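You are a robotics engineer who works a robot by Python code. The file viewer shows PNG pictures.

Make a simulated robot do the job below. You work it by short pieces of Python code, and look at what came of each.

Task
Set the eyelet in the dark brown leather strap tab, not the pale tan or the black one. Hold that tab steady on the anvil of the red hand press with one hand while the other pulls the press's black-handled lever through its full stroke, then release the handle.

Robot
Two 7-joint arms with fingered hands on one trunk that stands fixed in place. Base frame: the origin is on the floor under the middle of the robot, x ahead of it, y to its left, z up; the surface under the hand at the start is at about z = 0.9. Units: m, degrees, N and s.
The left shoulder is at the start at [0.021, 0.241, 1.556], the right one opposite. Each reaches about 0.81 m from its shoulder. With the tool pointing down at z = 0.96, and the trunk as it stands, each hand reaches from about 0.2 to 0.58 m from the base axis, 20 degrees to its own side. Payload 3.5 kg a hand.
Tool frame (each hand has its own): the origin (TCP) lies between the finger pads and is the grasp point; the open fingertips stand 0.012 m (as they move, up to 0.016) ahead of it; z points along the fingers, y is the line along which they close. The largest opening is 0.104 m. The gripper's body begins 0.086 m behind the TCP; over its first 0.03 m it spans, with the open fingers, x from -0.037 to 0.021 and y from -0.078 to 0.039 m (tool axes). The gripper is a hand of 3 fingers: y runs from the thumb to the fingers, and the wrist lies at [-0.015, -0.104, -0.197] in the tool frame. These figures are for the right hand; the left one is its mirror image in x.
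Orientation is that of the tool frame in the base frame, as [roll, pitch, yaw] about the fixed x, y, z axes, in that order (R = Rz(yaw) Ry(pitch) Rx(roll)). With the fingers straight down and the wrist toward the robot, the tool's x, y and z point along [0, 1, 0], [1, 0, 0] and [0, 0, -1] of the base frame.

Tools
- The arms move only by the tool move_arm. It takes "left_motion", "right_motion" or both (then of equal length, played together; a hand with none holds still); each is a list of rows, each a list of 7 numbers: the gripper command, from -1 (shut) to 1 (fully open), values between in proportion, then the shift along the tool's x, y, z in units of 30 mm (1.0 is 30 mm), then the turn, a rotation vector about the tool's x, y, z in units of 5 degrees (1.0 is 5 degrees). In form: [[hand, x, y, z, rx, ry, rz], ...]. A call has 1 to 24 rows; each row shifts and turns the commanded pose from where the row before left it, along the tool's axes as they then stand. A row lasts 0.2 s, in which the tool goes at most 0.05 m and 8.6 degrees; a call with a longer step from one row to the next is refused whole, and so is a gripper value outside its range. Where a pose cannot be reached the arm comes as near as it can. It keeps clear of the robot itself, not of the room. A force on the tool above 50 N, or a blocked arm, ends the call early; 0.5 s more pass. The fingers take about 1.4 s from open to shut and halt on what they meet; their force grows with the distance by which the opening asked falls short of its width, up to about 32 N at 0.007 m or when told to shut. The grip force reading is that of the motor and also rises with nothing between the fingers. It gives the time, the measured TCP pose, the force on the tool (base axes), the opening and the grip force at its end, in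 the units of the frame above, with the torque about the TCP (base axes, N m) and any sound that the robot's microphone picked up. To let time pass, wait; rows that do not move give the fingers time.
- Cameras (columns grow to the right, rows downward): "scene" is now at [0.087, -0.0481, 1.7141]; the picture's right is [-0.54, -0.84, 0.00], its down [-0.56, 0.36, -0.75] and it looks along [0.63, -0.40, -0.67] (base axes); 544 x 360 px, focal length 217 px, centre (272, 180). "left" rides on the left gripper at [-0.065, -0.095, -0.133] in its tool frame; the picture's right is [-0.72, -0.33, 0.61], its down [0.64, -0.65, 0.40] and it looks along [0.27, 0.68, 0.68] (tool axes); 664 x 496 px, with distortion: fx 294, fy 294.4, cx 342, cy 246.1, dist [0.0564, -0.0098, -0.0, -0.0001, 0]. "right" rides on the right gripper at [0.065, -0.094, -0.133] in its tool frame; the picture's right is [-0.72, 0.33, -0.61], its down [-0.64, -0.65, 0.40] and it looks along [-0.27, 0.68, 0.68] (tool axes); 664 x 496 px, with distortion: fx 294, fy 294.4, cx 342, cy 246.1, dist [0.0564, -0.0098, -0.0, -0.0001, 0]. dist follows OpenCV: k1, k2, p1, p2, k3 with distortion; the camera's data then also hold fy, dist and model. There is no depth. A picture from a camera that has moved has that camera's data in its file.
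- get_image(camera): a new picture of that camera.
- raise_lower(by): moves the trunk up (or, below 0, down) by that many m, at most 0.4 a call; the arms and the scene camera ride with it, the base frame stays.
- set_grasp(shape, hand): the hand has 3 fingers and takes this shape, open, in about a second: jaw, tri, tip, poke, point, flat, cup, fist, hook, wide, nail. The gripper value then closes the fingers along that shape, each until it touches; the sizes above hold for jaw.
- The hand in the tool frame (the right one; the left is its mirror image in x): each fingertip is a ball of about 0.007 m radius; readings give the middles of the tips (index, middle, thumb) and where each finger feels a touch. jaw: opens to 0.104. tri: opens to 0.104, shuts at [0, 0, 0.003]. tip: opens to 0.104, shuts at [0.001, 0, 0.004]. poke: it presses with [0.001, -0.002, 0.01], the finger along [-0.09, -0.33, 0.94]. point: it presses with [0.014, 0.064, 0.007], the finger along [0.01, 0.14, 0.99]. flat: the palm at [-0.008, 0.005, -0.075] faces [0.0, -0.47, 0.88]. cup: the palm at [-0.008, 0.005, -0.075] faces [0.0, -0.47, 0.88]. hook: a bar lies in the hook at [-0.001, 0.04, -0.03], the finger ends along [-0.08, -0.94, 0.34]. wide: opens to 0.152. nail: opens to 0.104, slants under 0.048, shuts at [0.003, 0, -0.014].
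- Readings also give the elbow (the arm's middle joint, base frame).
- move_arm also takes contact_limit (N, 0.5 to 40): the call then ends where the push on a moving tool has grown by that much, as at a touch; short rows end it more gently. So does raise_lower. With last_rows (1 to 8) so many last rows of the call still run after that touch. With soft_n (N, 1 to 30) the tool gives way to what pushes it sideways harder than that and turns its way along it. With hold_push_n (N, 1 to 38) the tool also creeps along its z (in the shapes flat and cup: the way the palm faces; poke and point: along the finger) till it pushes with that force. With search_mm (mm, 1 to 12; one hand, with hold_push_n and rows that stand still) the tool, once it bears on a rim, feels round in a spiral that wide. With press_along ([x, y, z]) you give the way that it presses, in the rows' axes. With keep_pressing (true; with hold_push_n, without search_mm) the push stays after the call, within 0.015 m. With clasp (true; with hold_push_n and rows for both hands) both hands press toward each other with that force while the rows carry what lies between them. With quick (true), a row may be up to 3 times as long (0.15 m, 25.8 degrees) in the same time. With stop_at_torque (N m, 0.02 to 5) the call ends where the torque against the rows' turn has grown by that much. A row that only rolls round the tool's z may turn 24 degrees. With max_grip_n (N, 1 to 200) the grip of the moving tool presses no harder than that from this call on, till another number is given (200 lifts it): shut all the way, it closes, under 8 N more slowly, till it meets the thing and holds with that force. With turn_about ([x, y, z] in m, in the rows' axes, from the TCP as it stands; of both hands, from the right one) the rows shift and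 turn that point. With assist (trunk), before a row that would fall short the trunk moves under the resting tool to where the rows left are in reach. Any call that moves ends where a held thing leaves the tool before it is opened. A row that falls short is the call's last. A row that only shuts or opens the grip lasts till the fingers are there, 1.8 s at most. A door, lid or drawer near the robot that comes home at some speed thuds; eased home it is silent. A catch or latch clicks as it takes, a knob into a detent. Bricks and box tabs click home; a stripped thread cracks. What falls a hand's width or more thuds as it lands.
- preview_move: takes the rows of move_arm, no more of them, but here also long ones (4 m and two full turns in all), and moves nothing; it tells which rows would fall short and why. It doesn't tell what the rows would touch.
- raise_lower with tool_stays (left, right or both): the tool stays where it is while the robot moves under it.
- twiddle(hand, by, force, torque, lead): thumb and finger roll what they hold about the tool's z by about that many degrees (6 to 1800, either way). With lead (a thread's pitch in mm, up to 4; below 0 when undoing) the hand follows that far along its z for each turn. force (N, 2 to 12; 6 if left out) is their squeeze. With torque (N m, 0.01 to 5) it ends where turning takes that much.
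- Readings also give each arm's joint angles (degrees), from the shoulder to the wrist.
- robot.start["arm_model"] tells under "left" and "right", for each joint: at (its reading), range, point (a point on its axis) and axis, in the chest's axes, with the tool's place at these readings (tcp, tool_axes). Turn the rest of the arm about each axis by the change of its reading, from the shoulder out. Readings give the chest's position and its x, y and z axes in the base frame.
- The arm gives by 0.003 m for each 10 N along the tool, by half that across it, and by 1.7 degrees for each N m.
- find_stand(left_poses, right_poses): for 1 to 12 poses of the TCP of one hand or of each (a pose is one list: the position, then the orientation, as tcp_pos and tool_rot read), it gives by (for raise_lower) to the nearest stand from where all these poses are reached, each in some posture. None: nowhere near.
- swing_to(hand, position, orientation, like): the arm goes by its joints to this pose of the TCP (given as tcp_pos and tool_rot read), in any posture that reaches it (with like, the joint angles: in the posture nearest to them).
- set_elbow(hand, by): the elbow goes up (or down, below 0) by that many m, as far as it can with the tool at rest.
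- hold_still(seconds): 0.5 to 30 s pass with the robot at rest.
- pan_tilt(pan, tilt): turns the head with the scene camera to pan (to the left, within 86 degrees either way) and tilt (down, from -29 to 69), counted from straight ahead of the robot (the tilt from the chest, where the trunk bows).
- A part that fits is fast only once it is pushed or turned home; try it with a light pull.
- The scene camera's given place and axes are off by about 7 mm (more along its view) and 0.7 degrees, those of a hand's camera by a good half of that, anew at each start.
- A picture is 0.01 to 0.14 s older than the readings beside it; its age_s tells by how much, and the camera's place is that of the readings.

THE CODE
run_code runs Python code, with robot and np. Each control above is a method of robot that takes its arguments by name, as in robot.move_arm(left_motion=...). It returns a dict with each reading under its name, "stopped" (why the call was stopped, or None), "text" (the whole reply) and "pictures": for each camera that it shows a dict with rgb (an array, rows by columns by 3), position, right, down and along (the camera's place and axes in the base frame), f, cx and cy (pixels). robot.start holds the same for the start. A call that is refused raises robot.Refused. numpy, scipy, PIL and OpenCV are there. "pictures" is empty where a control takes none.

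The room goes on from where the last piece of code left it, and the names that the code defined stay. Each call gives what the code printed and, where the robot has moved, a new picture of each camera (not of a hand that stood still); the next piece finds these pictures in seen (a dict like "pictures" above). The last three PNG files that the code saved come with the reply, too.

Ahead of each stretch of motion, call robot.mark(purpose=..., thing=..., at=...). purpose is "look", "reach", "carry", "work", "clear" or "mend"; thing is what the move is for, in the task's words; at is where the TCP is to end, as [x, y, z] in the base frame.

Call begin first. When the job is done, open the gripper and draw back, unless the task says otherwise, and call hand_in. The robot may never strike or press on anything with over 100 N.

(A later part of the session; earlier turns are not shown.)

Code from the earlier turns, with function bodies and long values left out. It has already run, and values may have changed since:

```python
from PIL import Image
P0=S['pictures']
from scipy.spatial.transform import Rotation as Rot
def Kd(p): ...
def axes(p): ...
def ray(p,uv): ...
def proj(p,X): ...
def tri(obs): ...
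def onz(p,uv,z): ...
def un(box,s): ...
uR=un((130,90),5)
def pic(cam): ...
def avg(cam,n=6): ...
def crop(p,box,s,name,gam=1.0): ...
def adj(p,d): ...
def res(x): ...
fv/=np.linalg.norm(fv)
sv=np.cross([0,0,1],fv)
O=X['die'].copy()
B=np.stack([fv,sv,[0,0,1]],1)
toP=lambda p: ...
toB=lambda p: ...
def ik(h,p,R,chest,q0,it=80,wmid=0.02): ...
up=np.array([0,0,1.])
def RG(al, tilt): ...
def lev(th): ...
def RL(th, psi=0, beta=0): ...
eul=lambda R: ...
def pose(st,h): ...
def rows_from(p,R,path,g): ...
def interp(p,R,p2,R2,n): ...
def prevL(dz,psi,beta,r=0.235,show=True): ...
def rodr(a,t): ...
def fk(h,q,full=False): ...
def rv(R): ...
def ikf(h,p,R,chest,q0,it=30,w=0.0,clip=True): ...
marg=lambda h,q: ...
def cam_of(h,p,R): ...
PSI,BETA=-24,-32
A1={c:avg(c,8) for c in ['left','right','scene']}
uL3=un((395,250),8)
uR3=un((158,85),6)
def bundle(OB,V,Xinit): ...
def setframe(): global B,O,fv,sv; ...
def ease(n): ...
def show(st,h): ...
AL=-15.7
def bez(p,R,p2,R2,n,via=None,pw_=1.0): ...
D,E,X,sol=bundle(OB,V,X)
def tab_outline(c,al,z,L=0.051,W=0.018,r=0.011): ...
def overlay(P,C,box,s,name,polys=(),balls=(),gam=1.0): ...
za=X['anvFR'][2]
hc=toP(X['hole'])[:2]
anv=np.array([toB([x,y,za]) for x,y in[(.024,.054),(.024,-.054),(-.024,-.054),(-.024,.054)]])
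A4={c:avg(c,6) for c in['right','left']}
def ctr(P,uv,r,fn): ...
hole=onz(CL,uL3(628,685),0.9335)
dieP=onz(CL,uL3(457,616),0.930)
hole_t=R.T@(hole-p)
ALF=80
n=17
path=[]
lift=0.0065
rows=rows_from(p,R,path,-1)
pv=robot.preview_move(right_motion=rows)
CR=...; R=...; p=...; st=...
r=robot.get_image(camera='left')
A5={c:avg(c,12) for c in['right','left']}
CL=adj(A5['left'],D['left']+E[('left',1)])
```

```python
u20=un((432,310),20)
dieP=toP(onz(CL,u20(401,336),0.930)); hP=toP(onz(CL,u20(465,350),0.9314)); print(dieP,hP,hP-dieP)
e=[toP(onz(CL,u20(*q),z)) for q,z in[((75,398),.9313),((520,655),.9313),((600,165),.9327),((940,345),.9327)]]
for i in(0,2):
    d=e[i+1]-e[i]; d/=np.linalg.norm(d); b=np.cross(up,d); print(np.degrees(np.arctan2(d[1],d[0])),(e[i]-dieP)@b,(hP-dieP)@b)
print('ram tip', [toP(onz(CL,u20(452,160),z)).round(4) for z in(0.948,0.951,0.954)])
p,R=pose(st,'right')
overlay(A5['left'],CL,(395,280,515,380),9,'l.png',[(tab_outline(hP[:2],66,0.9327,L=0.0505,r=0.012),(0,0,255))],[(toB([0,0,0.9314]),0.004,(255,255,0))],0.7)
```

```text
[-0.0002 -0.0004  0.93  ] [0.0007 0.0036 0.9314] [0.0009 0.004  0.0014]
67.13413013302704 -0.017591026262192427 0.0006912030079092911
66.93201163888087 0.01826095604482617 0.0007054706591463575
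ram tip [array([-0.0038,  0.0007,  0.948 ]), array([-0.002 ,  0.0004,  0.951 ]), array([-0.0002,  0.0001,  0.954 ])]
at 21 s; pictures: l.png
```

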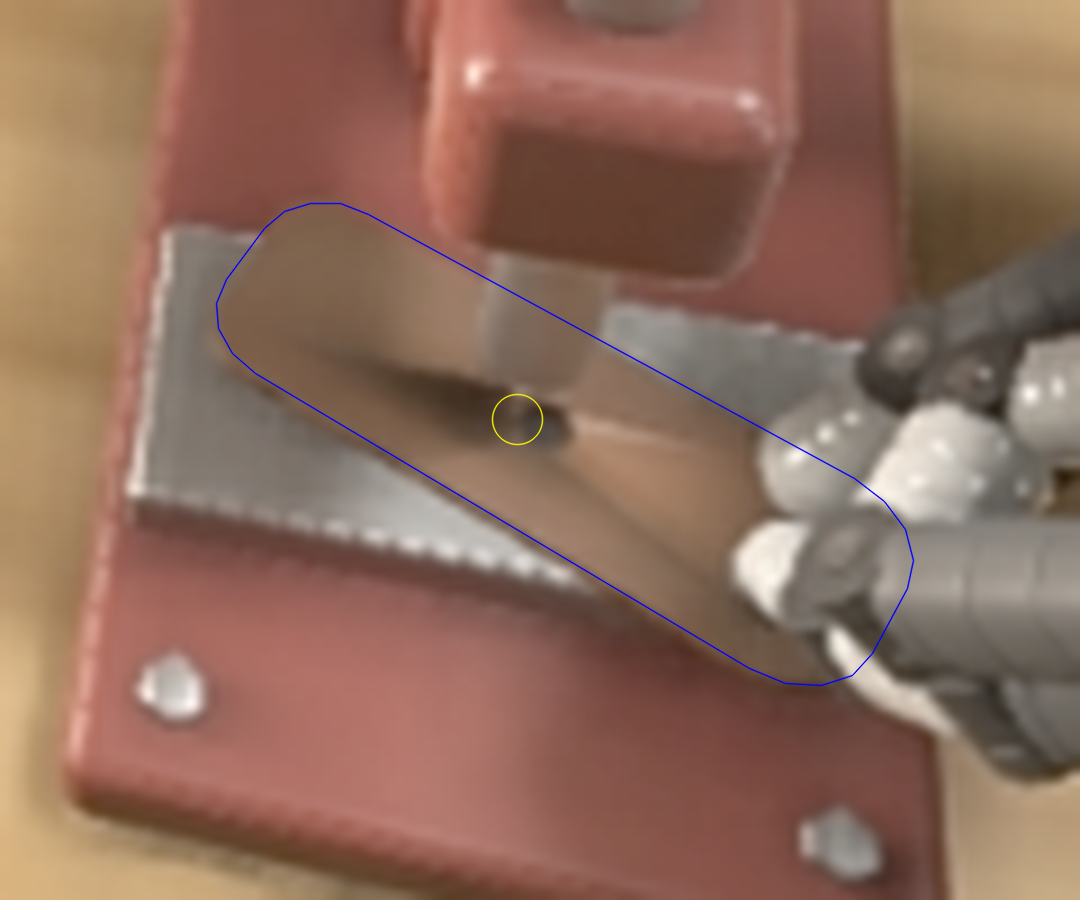

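```python
p,R=pose(st,'right'); a67=toB([np.cos(np.radians(67)),np.sin(np.radians(67)),0])-O; b67=np.cross(up,a67)
p1=p+0.002*a67-0.001*b67-0.001*up
dn=[float(v) for v in R.T@(-up)]
rows=rows_from(p,R,[(p1,R)],-1)+[[-1,0,0,0,0,0,0]]*6
robot.mark(purpose="mend",thing="the dark brown leather strap tab",at=[float(v) for v in p1-0.003*up])
st=robot.move_arm(right_motion=rows,hold_push_n=5,press_along=dn,keep_pressing=True); show(st,'right'); print(st['text'])
A6={c:avg(c,10) for c in['right','left']}
crop(A6['left'],(432,310,482,345),20,'l.png',0.6)
crop(A6['right'],(290,250,380,410),7,'r.png',0.8)
```

```text
right t 22.9 stopped None P [0.0136 0.0384 0.9453] rot [179.2, 35.4, -149.2] F [0.5, 0.1, 3.8] M [0.04, 0.01, -0.03] w 0.0003 grip 7.3 q [58.4, 48.5, -69.7, 64.1, 125.2, -64.9, -138.9]
   tips [[0.0162, 0.0369, 0.9411], [0.0141, 0.0598, 0.9894], [0.0055, 0.0384, 0.9438]] [[0.0018, 0.0028, 0.0039], [-0.0085, -0.0041, -0.0481], [-0.0007, -0.0079, 0.0022]]
t: 22.9
left_tcp_pos: [0.5122, -0.0921, 1.1801]
left_tool_rot: [179.7, 32.0, 80.9]
left_wrist_force: [0.0, -0.7, -0.3]
left_mean force: [0.18, -0.02, 0.04]
left_moment: [-0.03, 0.02, 0.0]
left_width: 0.1035
left_grip_force: 0.0
left_shape: jaw
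left_fingertips: [[-0.0056, 0.0584, 0.0034], [0.011, 0.0587, 0.004], [-0.0003, -0.0588, 0.0021]]
left_joint angles: [73.1, 11.2, -59.6, 94.4, 48.2, -73.8, 73.1]
left_elbow: [0.3276, 0.2756, 1.2267]
right_tcp_pos: [0.5229, -0.2666, 0.9453]
right_tool_rot: [179.2, 35.4, -149.2]
right_wrist_force: [0.5, 0.1, 3.8]
right_mean force: [-0.01, 0.52, 4.35]
right_still pressing with: 5
right_moment: [0.04, 0.01, -0.03]
right_width: 0.0003
right_grip_force: 7.3
right_shape: tip
right_fingertips: [[0.0018, 0.0028, 0.0039], [-0.0085, -0.0041, -0.0481], [-0.0007, -0.0079, 0.0022]]
right_touch: [[0.0033, 0.003, 0.0078], -, -]
right_joint angles: [58.4, 48.5, -69.7, 64.1, 125.2, -64.9, -138.9]
right_elbow: [0.2268, -0.4509, 1.1967]
right joints allow a turn about the tool's z of: [140.0, -180.0]
trunk travel left (down, up): [-0.41, 0.344]
chest position: [0.0199, 0.0007, 1.3165]
chest axes: [[0.9984, 0.0, -0.0563], [0.0, 1.0, -0.0002], [0.0563, 0.0002, 0.9984]]
head pan, tilt: [-32.4, 41.8]
at 23 s; pictures: scene, right, l.png, r.png
```

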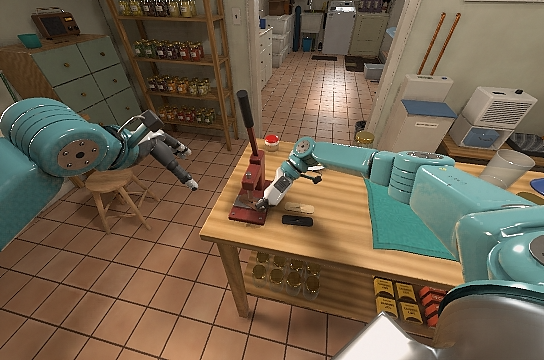

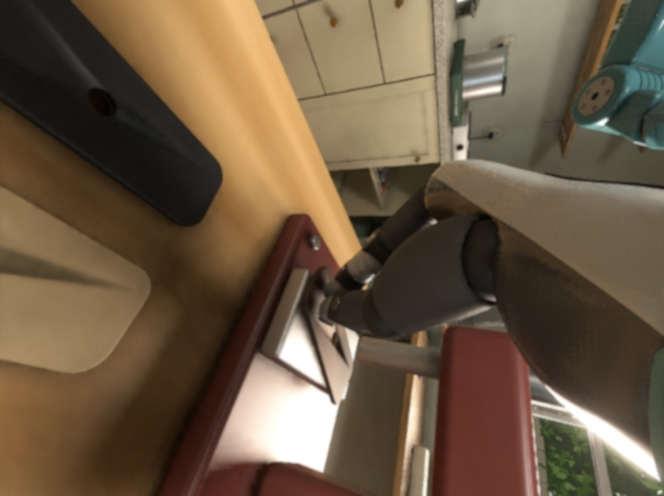

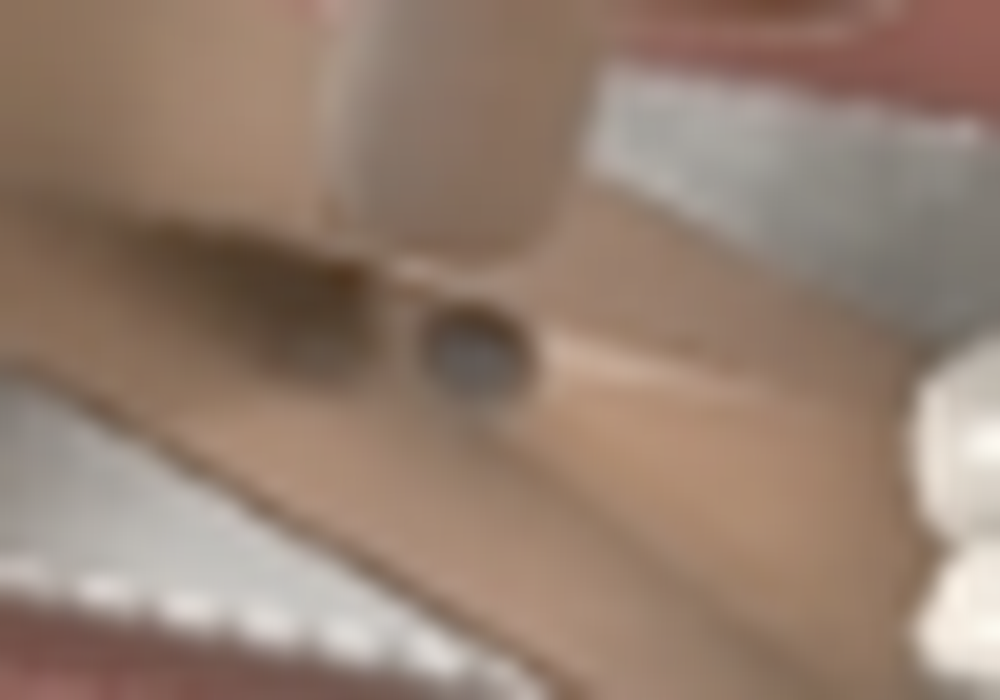

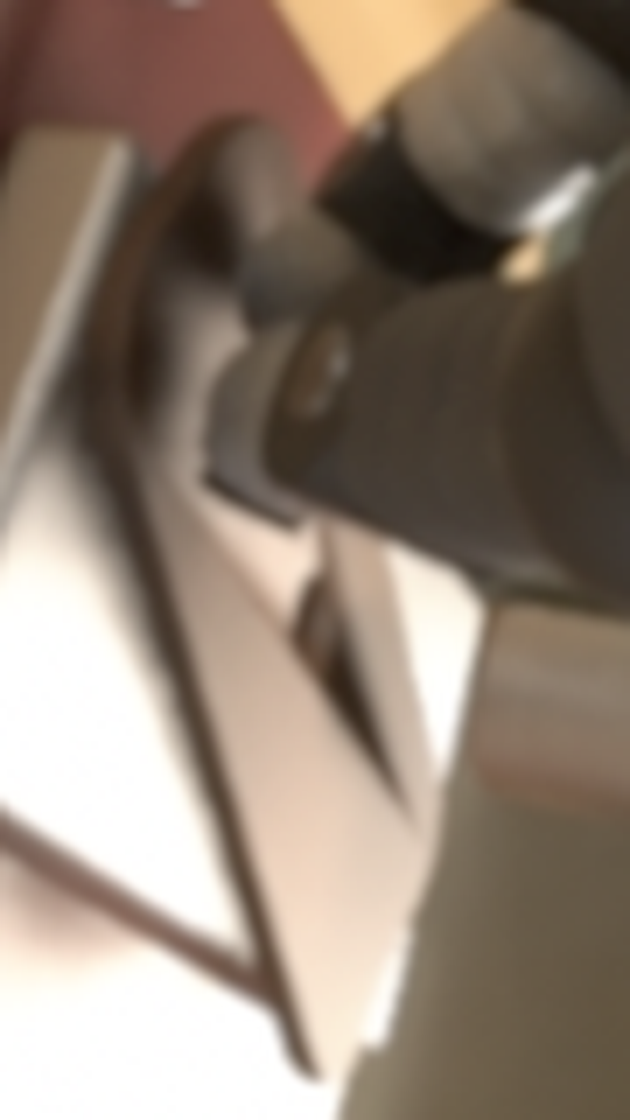

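```python
p,R=pose(st,'right'); dn=[float(v) for v in R.T@(-up)]
dlt=B@np.array([-0.0012,-0.0042,0])
rows=rows_from(p,R,[(p+dlt*u,R) for u in ease(4)],-1)+[[-1,0,0,0,0,0,0]]*2
robot.mark(purpose="carry",thing="the dark brown leather strap tab",at=[float(v) for v in p+dlt])
st=robot.move_arm(right_motion=rows,hold_push_n=5,press_along=dn,keep_pressing=True); show(st,'right'); print(st.get('right_touch'),st.get('right_mean force'))
A7={c:avg(c,10) for c in['right','left']}
crop(A7['left'],(432,310,482,345),20,'l.png',0.6)
crop(A7['right'],(290,250,380,410),7,'r.png',0.8)
```

```text
right t 24.3 stopped None P [0.0131 0.0343 0.9449] rot [179.2, 35.4, -149.2] F [0.3, 0.1, 4.0] M [-0.02, 0.01, -0.01] w 0.0003 grip 6.9 q [58.8, 47.6, -69.7, 62.9, 124.9, -65.3, -139.0]
   tips [[0.0156, 0.0328, 0.9407], [0.0138, 0.0553, 0.9891], [0.005, 0.0343, 0.9434]] [[0.0018, 0.0028, 0.0039], [-0.0088, -0.0038, -0.048], [-0.0007, -0.0079, 0.0022]]
None [-0.22, -0.99, 4.9]
at 24 s; pictures: scene, right, l.png, r.png
```

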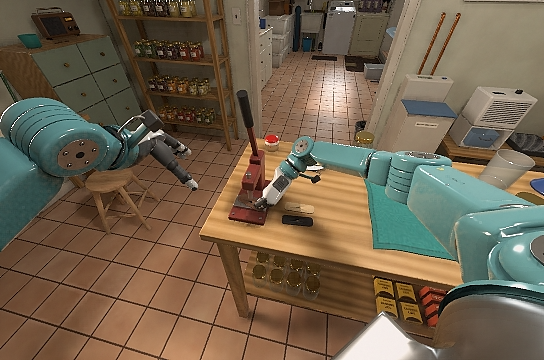

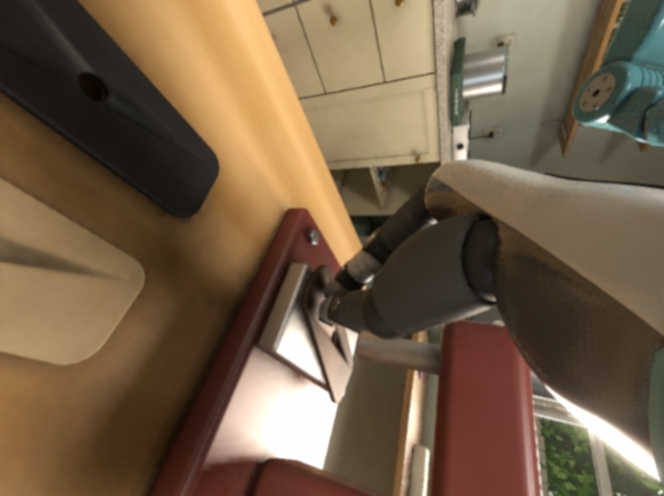

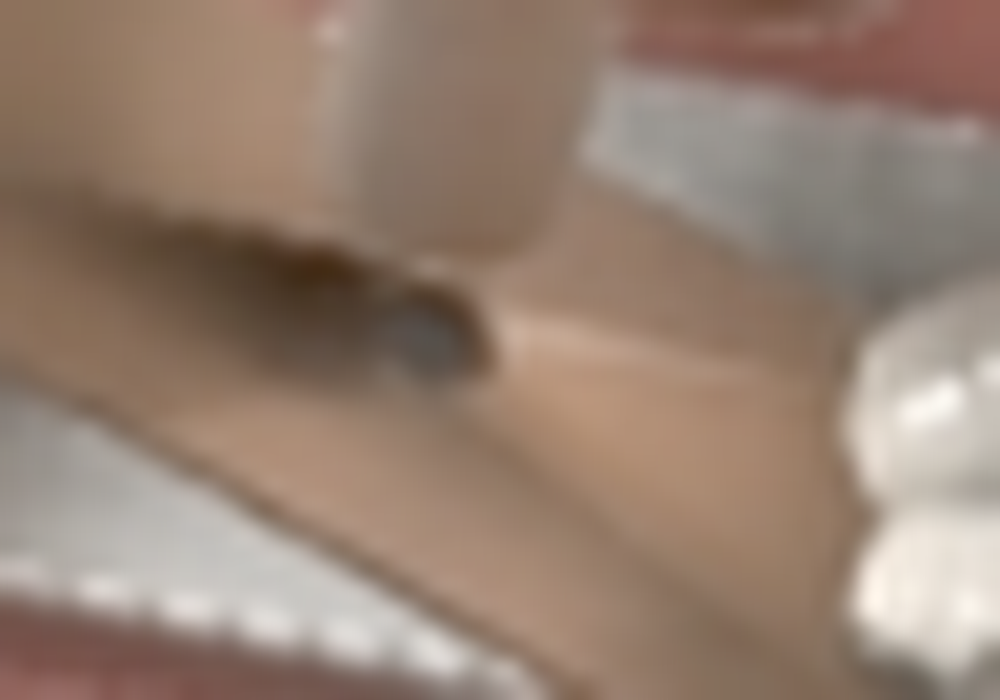

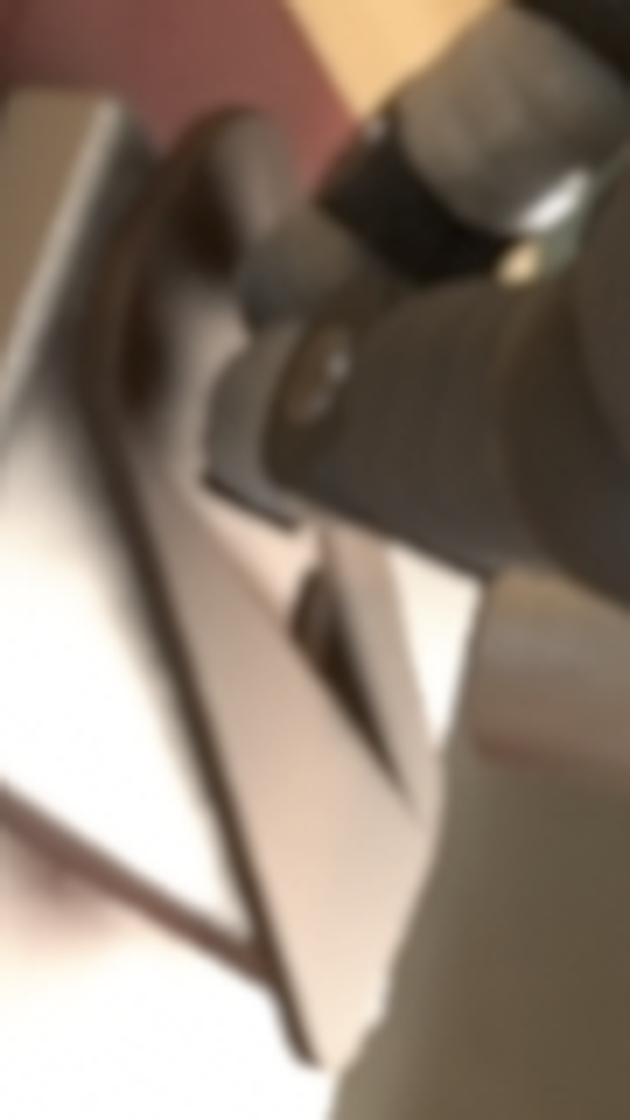

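```python
p,R=pose(st,'right'); dn=[float(v) for v in R.T@(-up)]
dlt=B@np.array([-0.0007,-0.0013,0])
rows=rows_from(p,R,[(p+dlt*u,R) for u in (0.6,1)],-1)+[[-1,0,0,0,0,0,0]]*4
robot.mark(purpose="work",thing="the dark brown leather strap tab",at=[float(v) for v in p+dlt])
st=robot.move_arm(right_motion=rows,hold_push_n=8,press_along=dn,keep_pressing=True); show(st,'right')
def lines(st,*keys): print('\n'.join(l for l in st['text'].split('\n') if any(k in l for k in keys)))
lines(st,'touch','mean','pressing','sound','heard','stopped')
A8={c:avg(c,10) for c in['right','left','scene']}
crop(A8['left'],(432,310,482,345),20,'l.png',0.6)
crop(A8['left'],(425,0,585,260),4,'l2.png',0.8)
crop(A8['scene'],(215,82,335,232),7,'s.png')
```

```text
right t 25.7 stopped None P [0.0118 0.0323 0.9455] rot [179.2, 35.5, -149.1] F [-0.8, -0.3, 9.6] M [0.02, 0.01, -0.02] w 0.0003 grip 7.1 q [58.7, 47.2, -69.5, 62.4, 125.0, -65.4, -139.3]
   tips [[0.0144, 0.0309, 0.9413], [0.0126, 0.0535, 0.9896], [0.0038, 0.0324, 0.944]] [[0.0018, 0.0028, 0.0039], [-0.0088, -0.0038, -0.048], [-0.0007, -0.0079, 0.0022]]
left_mean force: [-0.39, 0.16, 0.15]
right_mean force: [-0.77, -0.43, 7.79]
right_still pressing with: 8
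right_touch: [[0.0031, 0.0039, 0.0086], -, -]
at 26 s; pictures: scene, l.png, l2.png, s.png
```

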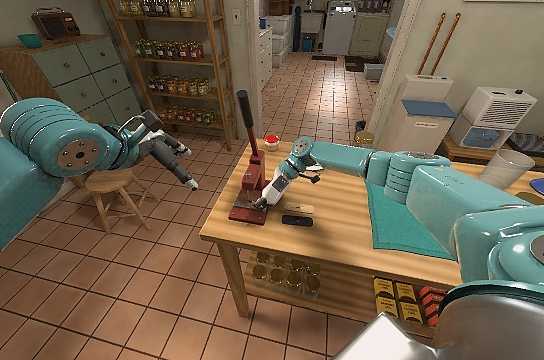

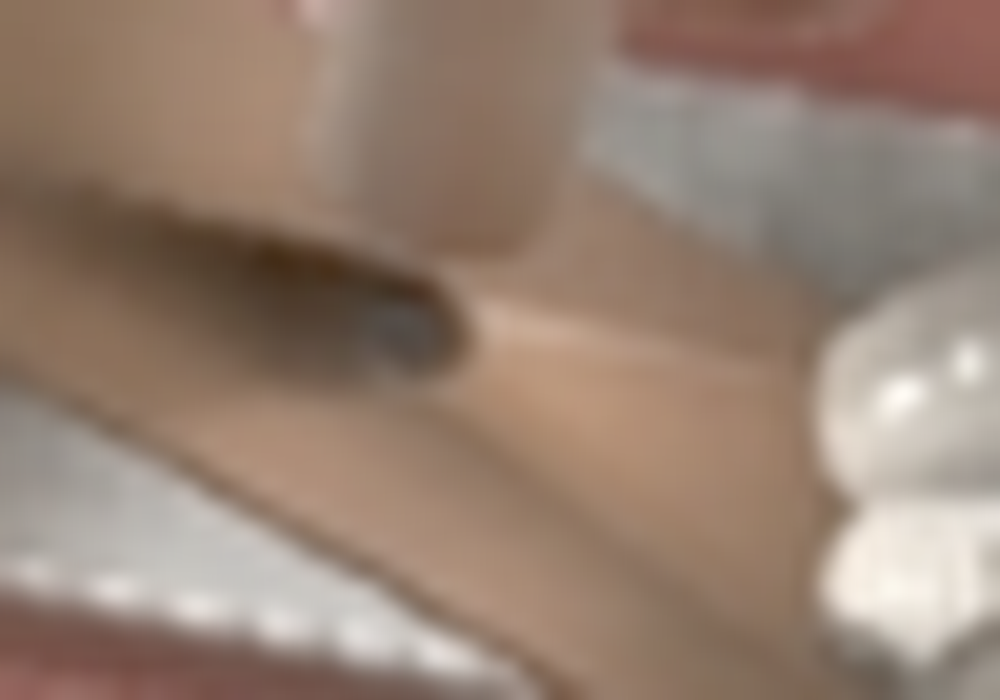

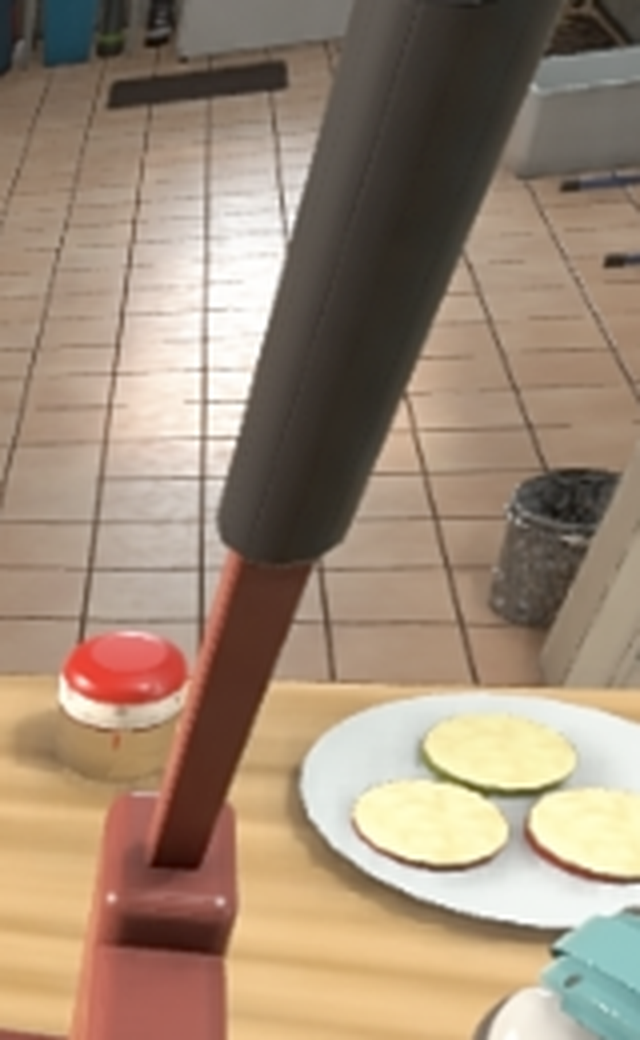

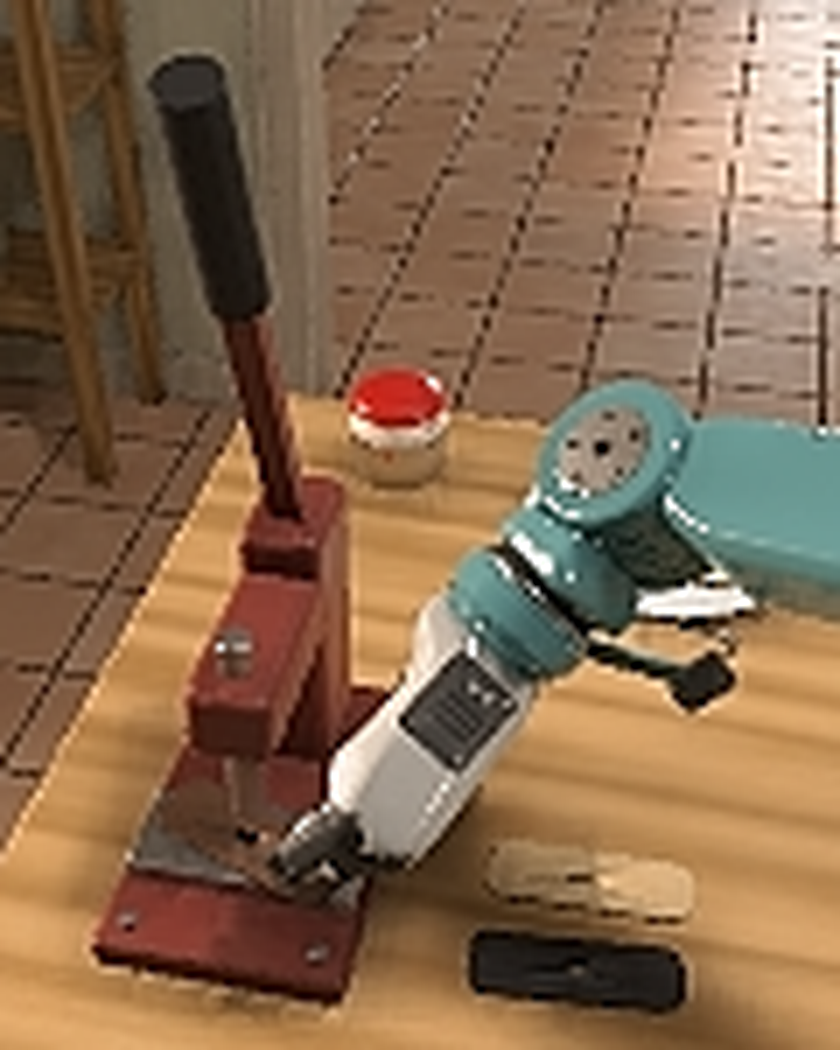

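```python
def ons(C,uv,s=0.0):
    o,v=ray(C,uv); return toP(o+v*(s-(o-O)@sv)/(v@sv))
CR0=adj(P0['right'],D['right']+E[('right',0)]);CR1=adj(A1['right'],D['right']+E[('right',1)]);CS1=adj(A1['scene'],D['scene']+E[('scene',1)])
print('axis',ons(CR0,uR(616,93)),ons(CR0,uR(602,338)),ons(CR0,uR(588,553)),ons(CR1,uR3(908,212)),ons(CR1,uR3(958,20)))
print('column top corners',ons(CR1,uR3(835,252),0.02),ons(CR1,uR3(1003,305),0.02),'foot',ons(CR1,uR3(618,562),0.02),ons(CR1,uR3(770,585),0.02),'head',ons(CR1,uR3(478,205),0.018),ons(CR1,uR3(428,308),0.018))
CL=adj(A8['left'],D['left']+E[('left',1)]); u4=un((425,0),4)
d,t=lev(20.3); pb=toB([-0.0911,0,1.0588])
for q in[(220,515),(345,535),(335,60),(535,60)]:
    o,v=ray(CL,u4(*q)); n_=np.cross(v,d); n_/=np.linalg.norm(n_); print('edge dist',round((o-pb)@n_,4))
piv=toB([-0.0945,0,1.0496]); TH0=20.3; RG_=0.229
def gpose(th,thh=None):
    R=RL(th if thh is None else thh,PSI,BETA); return piv+RG_*lev(th)[0]-R@np.array([0.0015,0,0.002]),R
p,R=pose(st,'left'); pg,Rg=gpose(TH0)
appr=bez(p,R,pg,Rg,12,via=pg-0.11*Rg[:,2]+0.03*fv,pw_=0.8)
for pp,RR in appr: print(toP(pp).round(3),'fing',toP(pp+RR@[0.003,0.059,0.004]).round(3),'thumb',toP(pp+RR@[0,-0.059,0.002]).round(3))
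path=appr+[gpose(th) for th in np.linspace(26,86,11)]
print(robot.preview_move(left_motion=rows_from(p,R,path,1))['text'])
```

```text
axis [-0.0073 -0.      1.2873] [-0.0436 -0.      1.1888] [-0.0925 -0.      1.0549] [-0.0932 -0.      1.0606] [-0.0723  0.      1.1144]
column top corners [-0.0665  0.02    1.0589] [-0.119   0.02    1.0589] foot [-0.0701  0.02    0.924 ] [-0.1215  0.02    0.9247] head [0.0141 0.018  1.0395] [0.0134 0.018  1.0052]
edge dist -0.0116
edge dist 0.0129
edge dist -0.012
edge dist 0.0133
[ 0.136 -0.074  1.198] fing [ 0.088 -0.109  1.195] thumb [ 0.184 -0.04   1.194]
[ 0.126 -0.071  1.217] fing [ 0.077 -0.104  1.216] thumb [ 0.174 -0.037  1.212]
[ 0.114 -0.066  1.238] fing [ 0.064 -0.098  1.239] thumb [ 0.162 -0.033  1.231]
[ 0.099 -0.06   1.258] fing [ 0.049 -0.091  1.26 ] thumb [ 0.148 -0.029  1.249]
[ 0.084 -0.053  1.274] fing [ 0.033 -0.084  1.278] thumb [ 0.133 -0.023  1.263]
[ 0.068 -0.046  1.285] fing [ 0.016 -0.075  1.291] thumb [ 0.117 -0.016  1.273]
[ 0.051 -0.037  1.291] fing [-0.    -0.066  1.299] thumb [ 0.101 -0.009  1.277]
[ 0.035 -0.029  1.292] fing [-0.017 -0.056  1.302] thumb [ 0.085 -0.001  1.277]
[ 0.02  -0.02   1.289] fing [-0.032 -0.046  1.3  ] thumb [0.069 0.007 1.272]
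[ 0.006 -0.012  1.282] fing [-0.046 -0.038  1.294] thumb [0.056 0.014 1.264]
[-0.006 -0.005  1.274] fing [-0.058 -0.03   1.287] thumb [0.044 0.02  1.255]
[-0.014  0.     1.267] fing [-0.066 -0.024  1.281] thumb [0.035 0.025 1.247]
every row is in reach
left fingertips at the last pose, as now bent (base frame): [[0.478, -0.143, 1.12], [0.494, -0.141, 1.115], [0.444, -0.17, 1.011]]
at 26 s; pictures: scene
```

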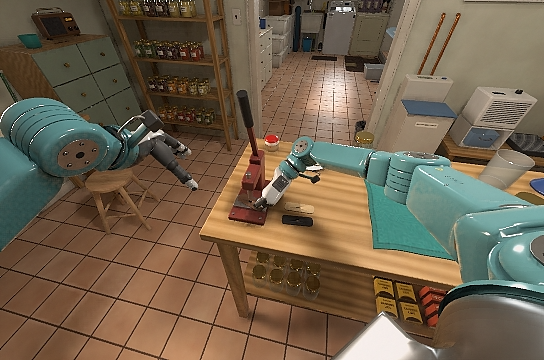

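```python
piv=toB([-0.095,0.0004,1.0505])
p,R=pose(st,'left'); pg,Rg=gpose(TH0)
appr=bez(p,R,pg,Rg,12,via=pg-0.11*Rg[:,2]+0.03*fv,pw_=0.8)
g=[1]*7+[0.85,0.65,0.45,0.3,0.2]
robot.mark(purpose="reach",thing="the press's black-handled lever",at=[float(v) for v in pg])
st=robot.move_arm(left_motion=rows_from(p,R,appr,g)); show(st,'left'); show(st,'right'); lines(st,'touch','mean','pressing','sound','heard','stopped')
p,R=pose(st,'left'); print('err',R.T@(pg-p))
P9=avg('left',4); CL=adj(P9,D['left'])
d,t=lev(TH0); e1=np.cross(d,(piv+0.23*d)-CL['position']); e1/=np.linalg.norm(e1)
overlay(P9,CL,(200,130,500,430),3,'l.png',[(np.array([piv+0.255*d+0.0125*e1,piv+0.15*d+0.0125*e1,piv+0.15*d-0.0125*e1,piv+0.255*d-0.0125*e1]),(0,255,0))],[(p+R@np.array(t_),0.007,(255,255,0)) for t_ in st['left_fingertips']],0.7)
```

```text
left t 28.7 stopped None P [-0.0149 -0.0009  1.2674] rot [156.1, 38.2, 55.2] F [-0.1, 0.1, -0.7] M [-0.02, -0.02, -0.02] w 0.0593 grip 0.1 q [94.3, -11.9, -78.4, 51.1, 68.6, -33.1, 57.8]
   tips [[-0.0484, -0.0088, 1.2799], [-0.0484, -0.0232, 1.2705], [0.014, 0.0163, 1.2532]] [[-0.0062, 0.0359, 0.0038], [0.0107, 0.0388, 0.0036], [-0.0005, -0.0363, 0.0041]]
right t 28.7 stopped None P [0.0117 0.0323 0.9458] rot [179.2, 35.5, -149.1] F [-1.6, -0.5, 8.0] M [0.06, 0.0, 0.03] w 0.0003 grip 7.2 q [58.9, 47.5, -69.5, 62.9, 124.9, -65.4, -138.8]
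   tips [[0.0157, 0.0312, 0.9415], [0.0124, 0.0535, 0.9899], [0.0036, 0.0324, 0.9443]] [[0.0024, 0.0041, 0.0036], [-0.0088, -0.0038, -0.048], [-0.0007, -0.0079, 0.0022]]
right_still pressing with: 8
right_touch: [[0.0038, 0.0057, 0.0096], -, -]
err [-0.0012 -0.0006  0.0005]
at 29 s; pictures: scene, left, l.png
```

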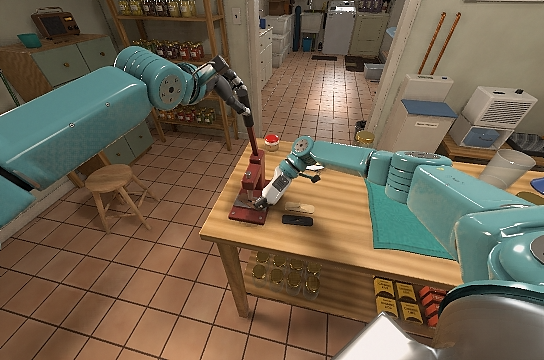

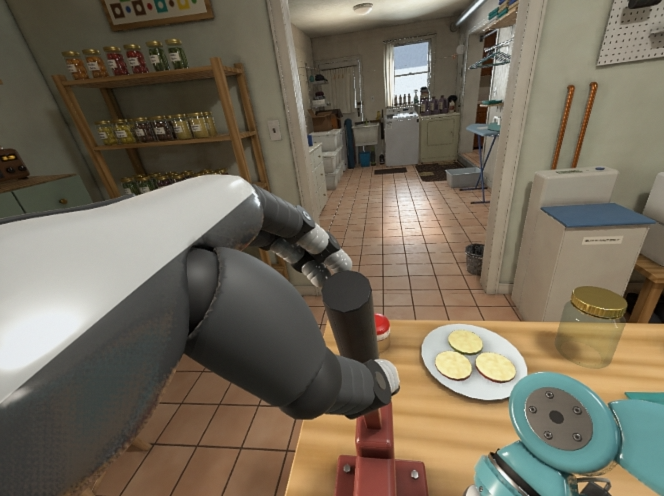

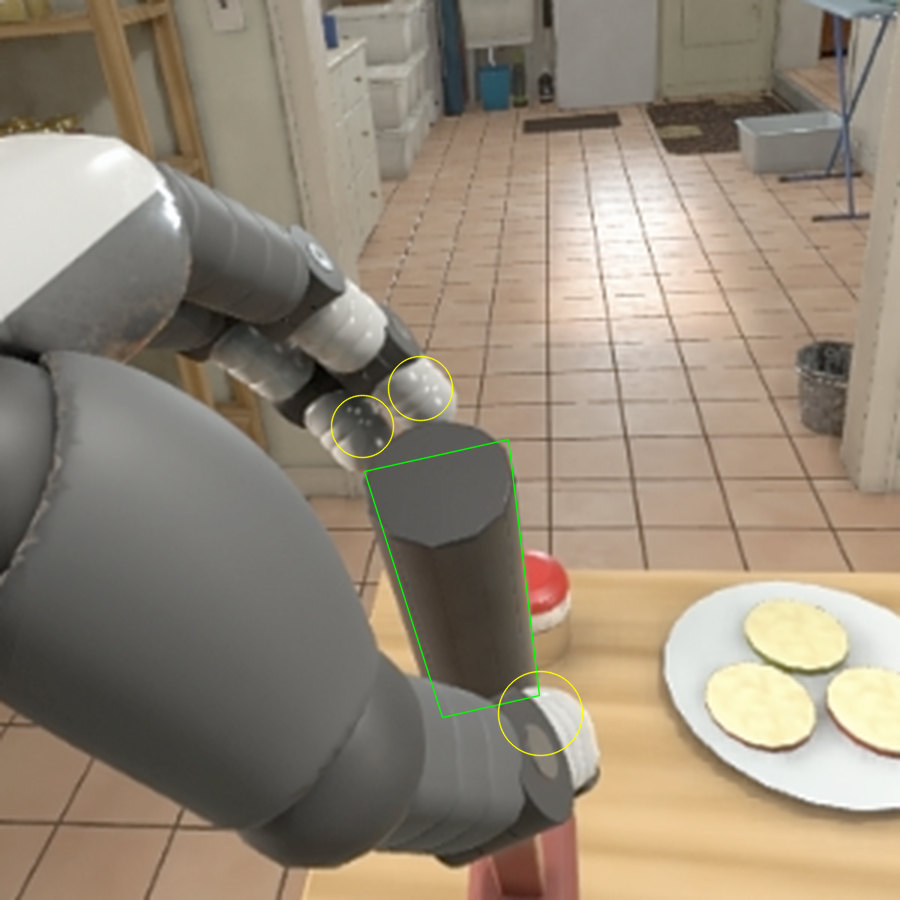

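```python
p,R=pose(st,'left')
rows=rows_from(p,R,[(p+R@np.array([-0.001,-0.0005,0.002]),R)],0.0)+[[-1,0,0,0,0,0,0]]
st=robot.move_arm(left_motion=rows); show(st,'left'); show(st,'right'); lines(st,'touch','mean','pressing','sound','heard','stopped')
A9={c:avg(c,10) for c in['right','scene']}
def side(Ps,box,s,name,gam=0.8):
    ims=[]
    for P in Ps: crop(P,box,s,'tmp.png',gam); ims.append(np.array(Image.open('tmp.png')))
    import os; os.remove('tmp.png'); Image.fromarray(np.hstack(ims)).save(name)
side([A8['right'],A9['right']],(280,250,380,410),6,'r.png')
side([A8['scene'],A9['scene']],(222,175,282,228),10,'s.png')
```

```text
left t 31.3 stopped None P [-0.0143  0.0029  1.2639] rot [156.2, 38.0, 55.3] F [-1.4, -0.9, -0.6] M [-0.02, -0.06, -0.02] w 0.0236 grip 22.4 q [94.0, -12.0, -79.8, 51.1, 68.6, -32.1, 58.7]
   tips [[-0.0304, 0.0037, 1.2708], [-0.0325, -0.0118, 1.2619], [-0.0033, 0.0088, 1.2578]] [[-0.0071, 0.0157, 0.0034], [0.0101, 0.0209, 0.0034], [0.0007, -0.0138, 0.0018]]
right t 31.3 stopped None P [0.0117 0.0318 0.9453] rot [179.1, 35.6, -149.3] F [-1.3, 0.3, 9.2] M [0.05, 0.0, -0.01] w 0.0003 grip 7.0 q [58.5, 46.7, -69.4, 61.6, 125.0, -65.5, -139.7]
   tips [[0.0146, 0.0303, 0.9406], [0.0126, 0.0543, 0.9891], [0.0031, 0.0305, 0.9436]] [[0.0022, 0.0031, 0.0043], [-0.0076, -0.004, -0.0485], [-0.0018, -0.0081, 0.0032]]
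left_touch: [[-0.0055, 0.0144, 0.0019], [0.0101, 0.015, 0.0044], [0.0008, -0.0101, 0.0021]]
right_still pressing with: 8
right_touch: [[0.003, 0.0037, 0.0079], -, -]
at 31 s; pictures: scene, left, r.png, s.png
```

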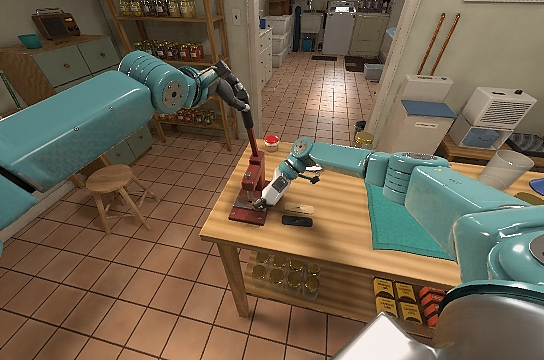

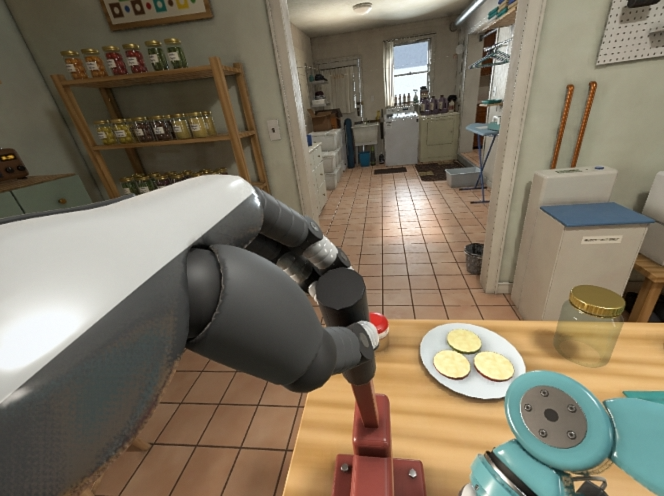

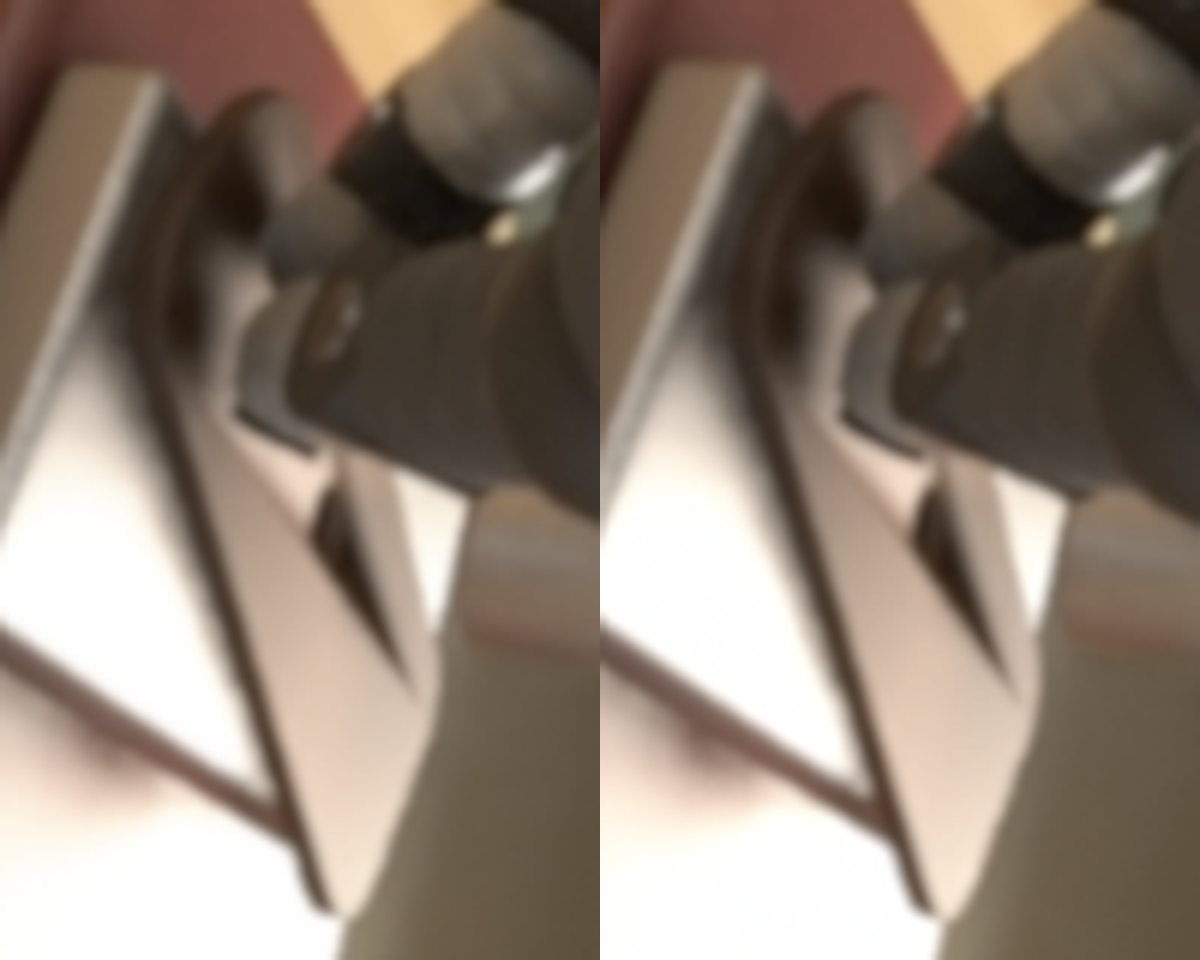

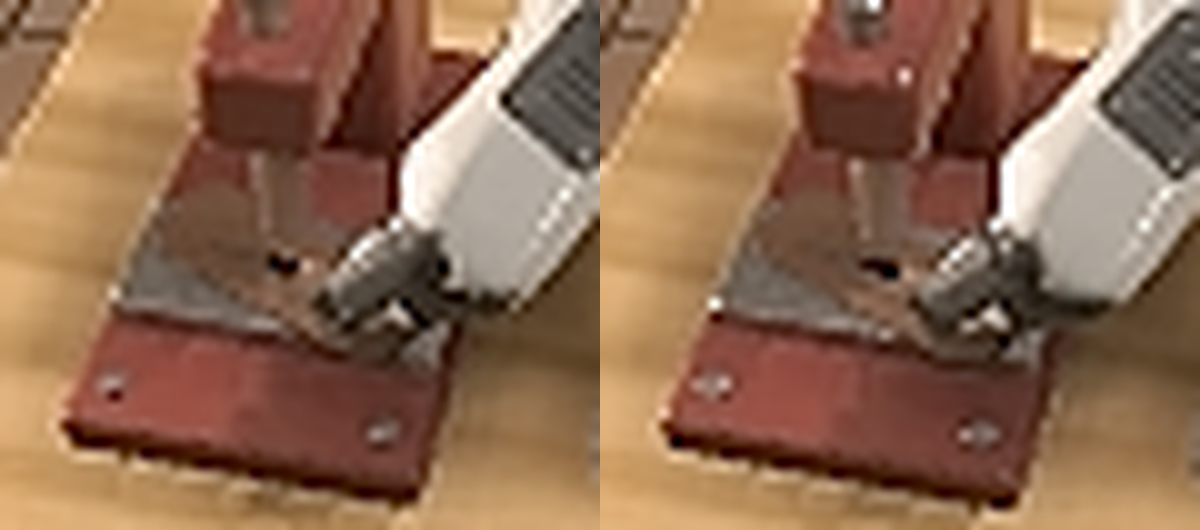

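```python
pS,RS=pose(st,'left'); ax=np.cross(up,fv)   # positive turn tips the lever toward the front
def arc(p,R,deg,pv=None):
    pv=piv if pv is None else pv; T=Rot.from_rotvec(ax*np.radians(deg)).as_matrix(); return pv+T@(p-pv),T@R
def ang(p):
    q=toP(p)-toP(piv); return np.degrees(np.arctan2(q[0],q[2])),np.hypot(q[0],q[2]),q[1]
def rep(st):
    p,R=pose(st,'left'); th,r,s_=ang(p); d,t=lev(th); Fm=np.array(st.get('left_mean force',st['left_wrist_force']))
    print('t',st['t'],'stopped',st['stopped'],'| th %.1f r %.4f s %.4f'%(th,r,s_),'Ft %.1f Fd %.1f Fs %.1f'%(Fm@t,Fm@d,Fm@sv),'M',st['left_moment'],'w',st['left_width'],'grip',st['left_grip_force'],'tips',st['left_fingertips'],'q',st['left_joint angles'])
    print('  right',toP(pose(st,'right')[0]),st['right_wrist_force']); lines(st,'touch','mean','pressing','ound','heard','click','microphone')
rep(st)
path=[arc(pS,RS,33*u) for u in ease(11)]
rows=rows_from(pS,RS,path,-1)
robot.mark(purpose="work",thing="the press's black-handled lever",at=[float(v) for v in arc(pS,RS,60)[0]])
st=robot.move_arm(left_motion=rows); rep(st)
A10={c:avg(c,6) for c in['right','scene']}
side([A9['right'],A10['right']],(320,300,460,400),5,'r.png')
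crop(A10['scene'],(150,100,330,240),6,'s.png')
```

```text
t 31.3 stopped None | th 20.7 r 0.2282 s 0.0025 Ft 0.5 Fd -0.4 Fs 1.6 M [-0.02, -0.06, -0.02] w 0.0236 grip 22.4 tips [[-0.0071, 0.0157, 0.0034], [0.0101, 0.0209, 0.0034], [0.0007, -0.0138, 0.0018]] q [94.0, -12.0, -79.8, 51.1, 68.6, -32.1, 58.7]
  right [0.0117 0.0318 0.9453] [-1.3, 0.3, 9.2]
left_touch: [[-0.0055, 0.0144, 0.0019], [0.0101, 0.015, 0.0044], [0.0008, -0.0101, 0.0021]]
right_still pressing with: 8
right_touch: [[0.003, 0.0037, 0.0079], -, -]
t 34.0 stopped None | th 53.3 r 0.2252 s 0.0017 Ft -4.3 Fd -6.3 Fs 1.8 M [-0.04, -0.07, 0.1] w 0.0197 grip 32.1 tips [[-0.0083, 0.0173, 0.0024], [0.0101, 0.0209, 0.0034], [0.0007, -0.0138, 0.0018]] q [45.9, 5.3, -59.6, 91.1, -17.8, -13.2, 92.5]
  right [0.0123 0.0329 0.9454] [-1.6, -0.3, 8.0]
left_touch: [[-0.0058, 0.0142, 0.0021], [0.0102, 0.0162, 0.0047], [-0.0004, -0.0093, 0.0016]]
right_still pressing with: 8
right_touch: [[0.0023, 0.0045, 0.0081], -, -]
at 34 s; pictures: scene, left, r.png, s.png
```

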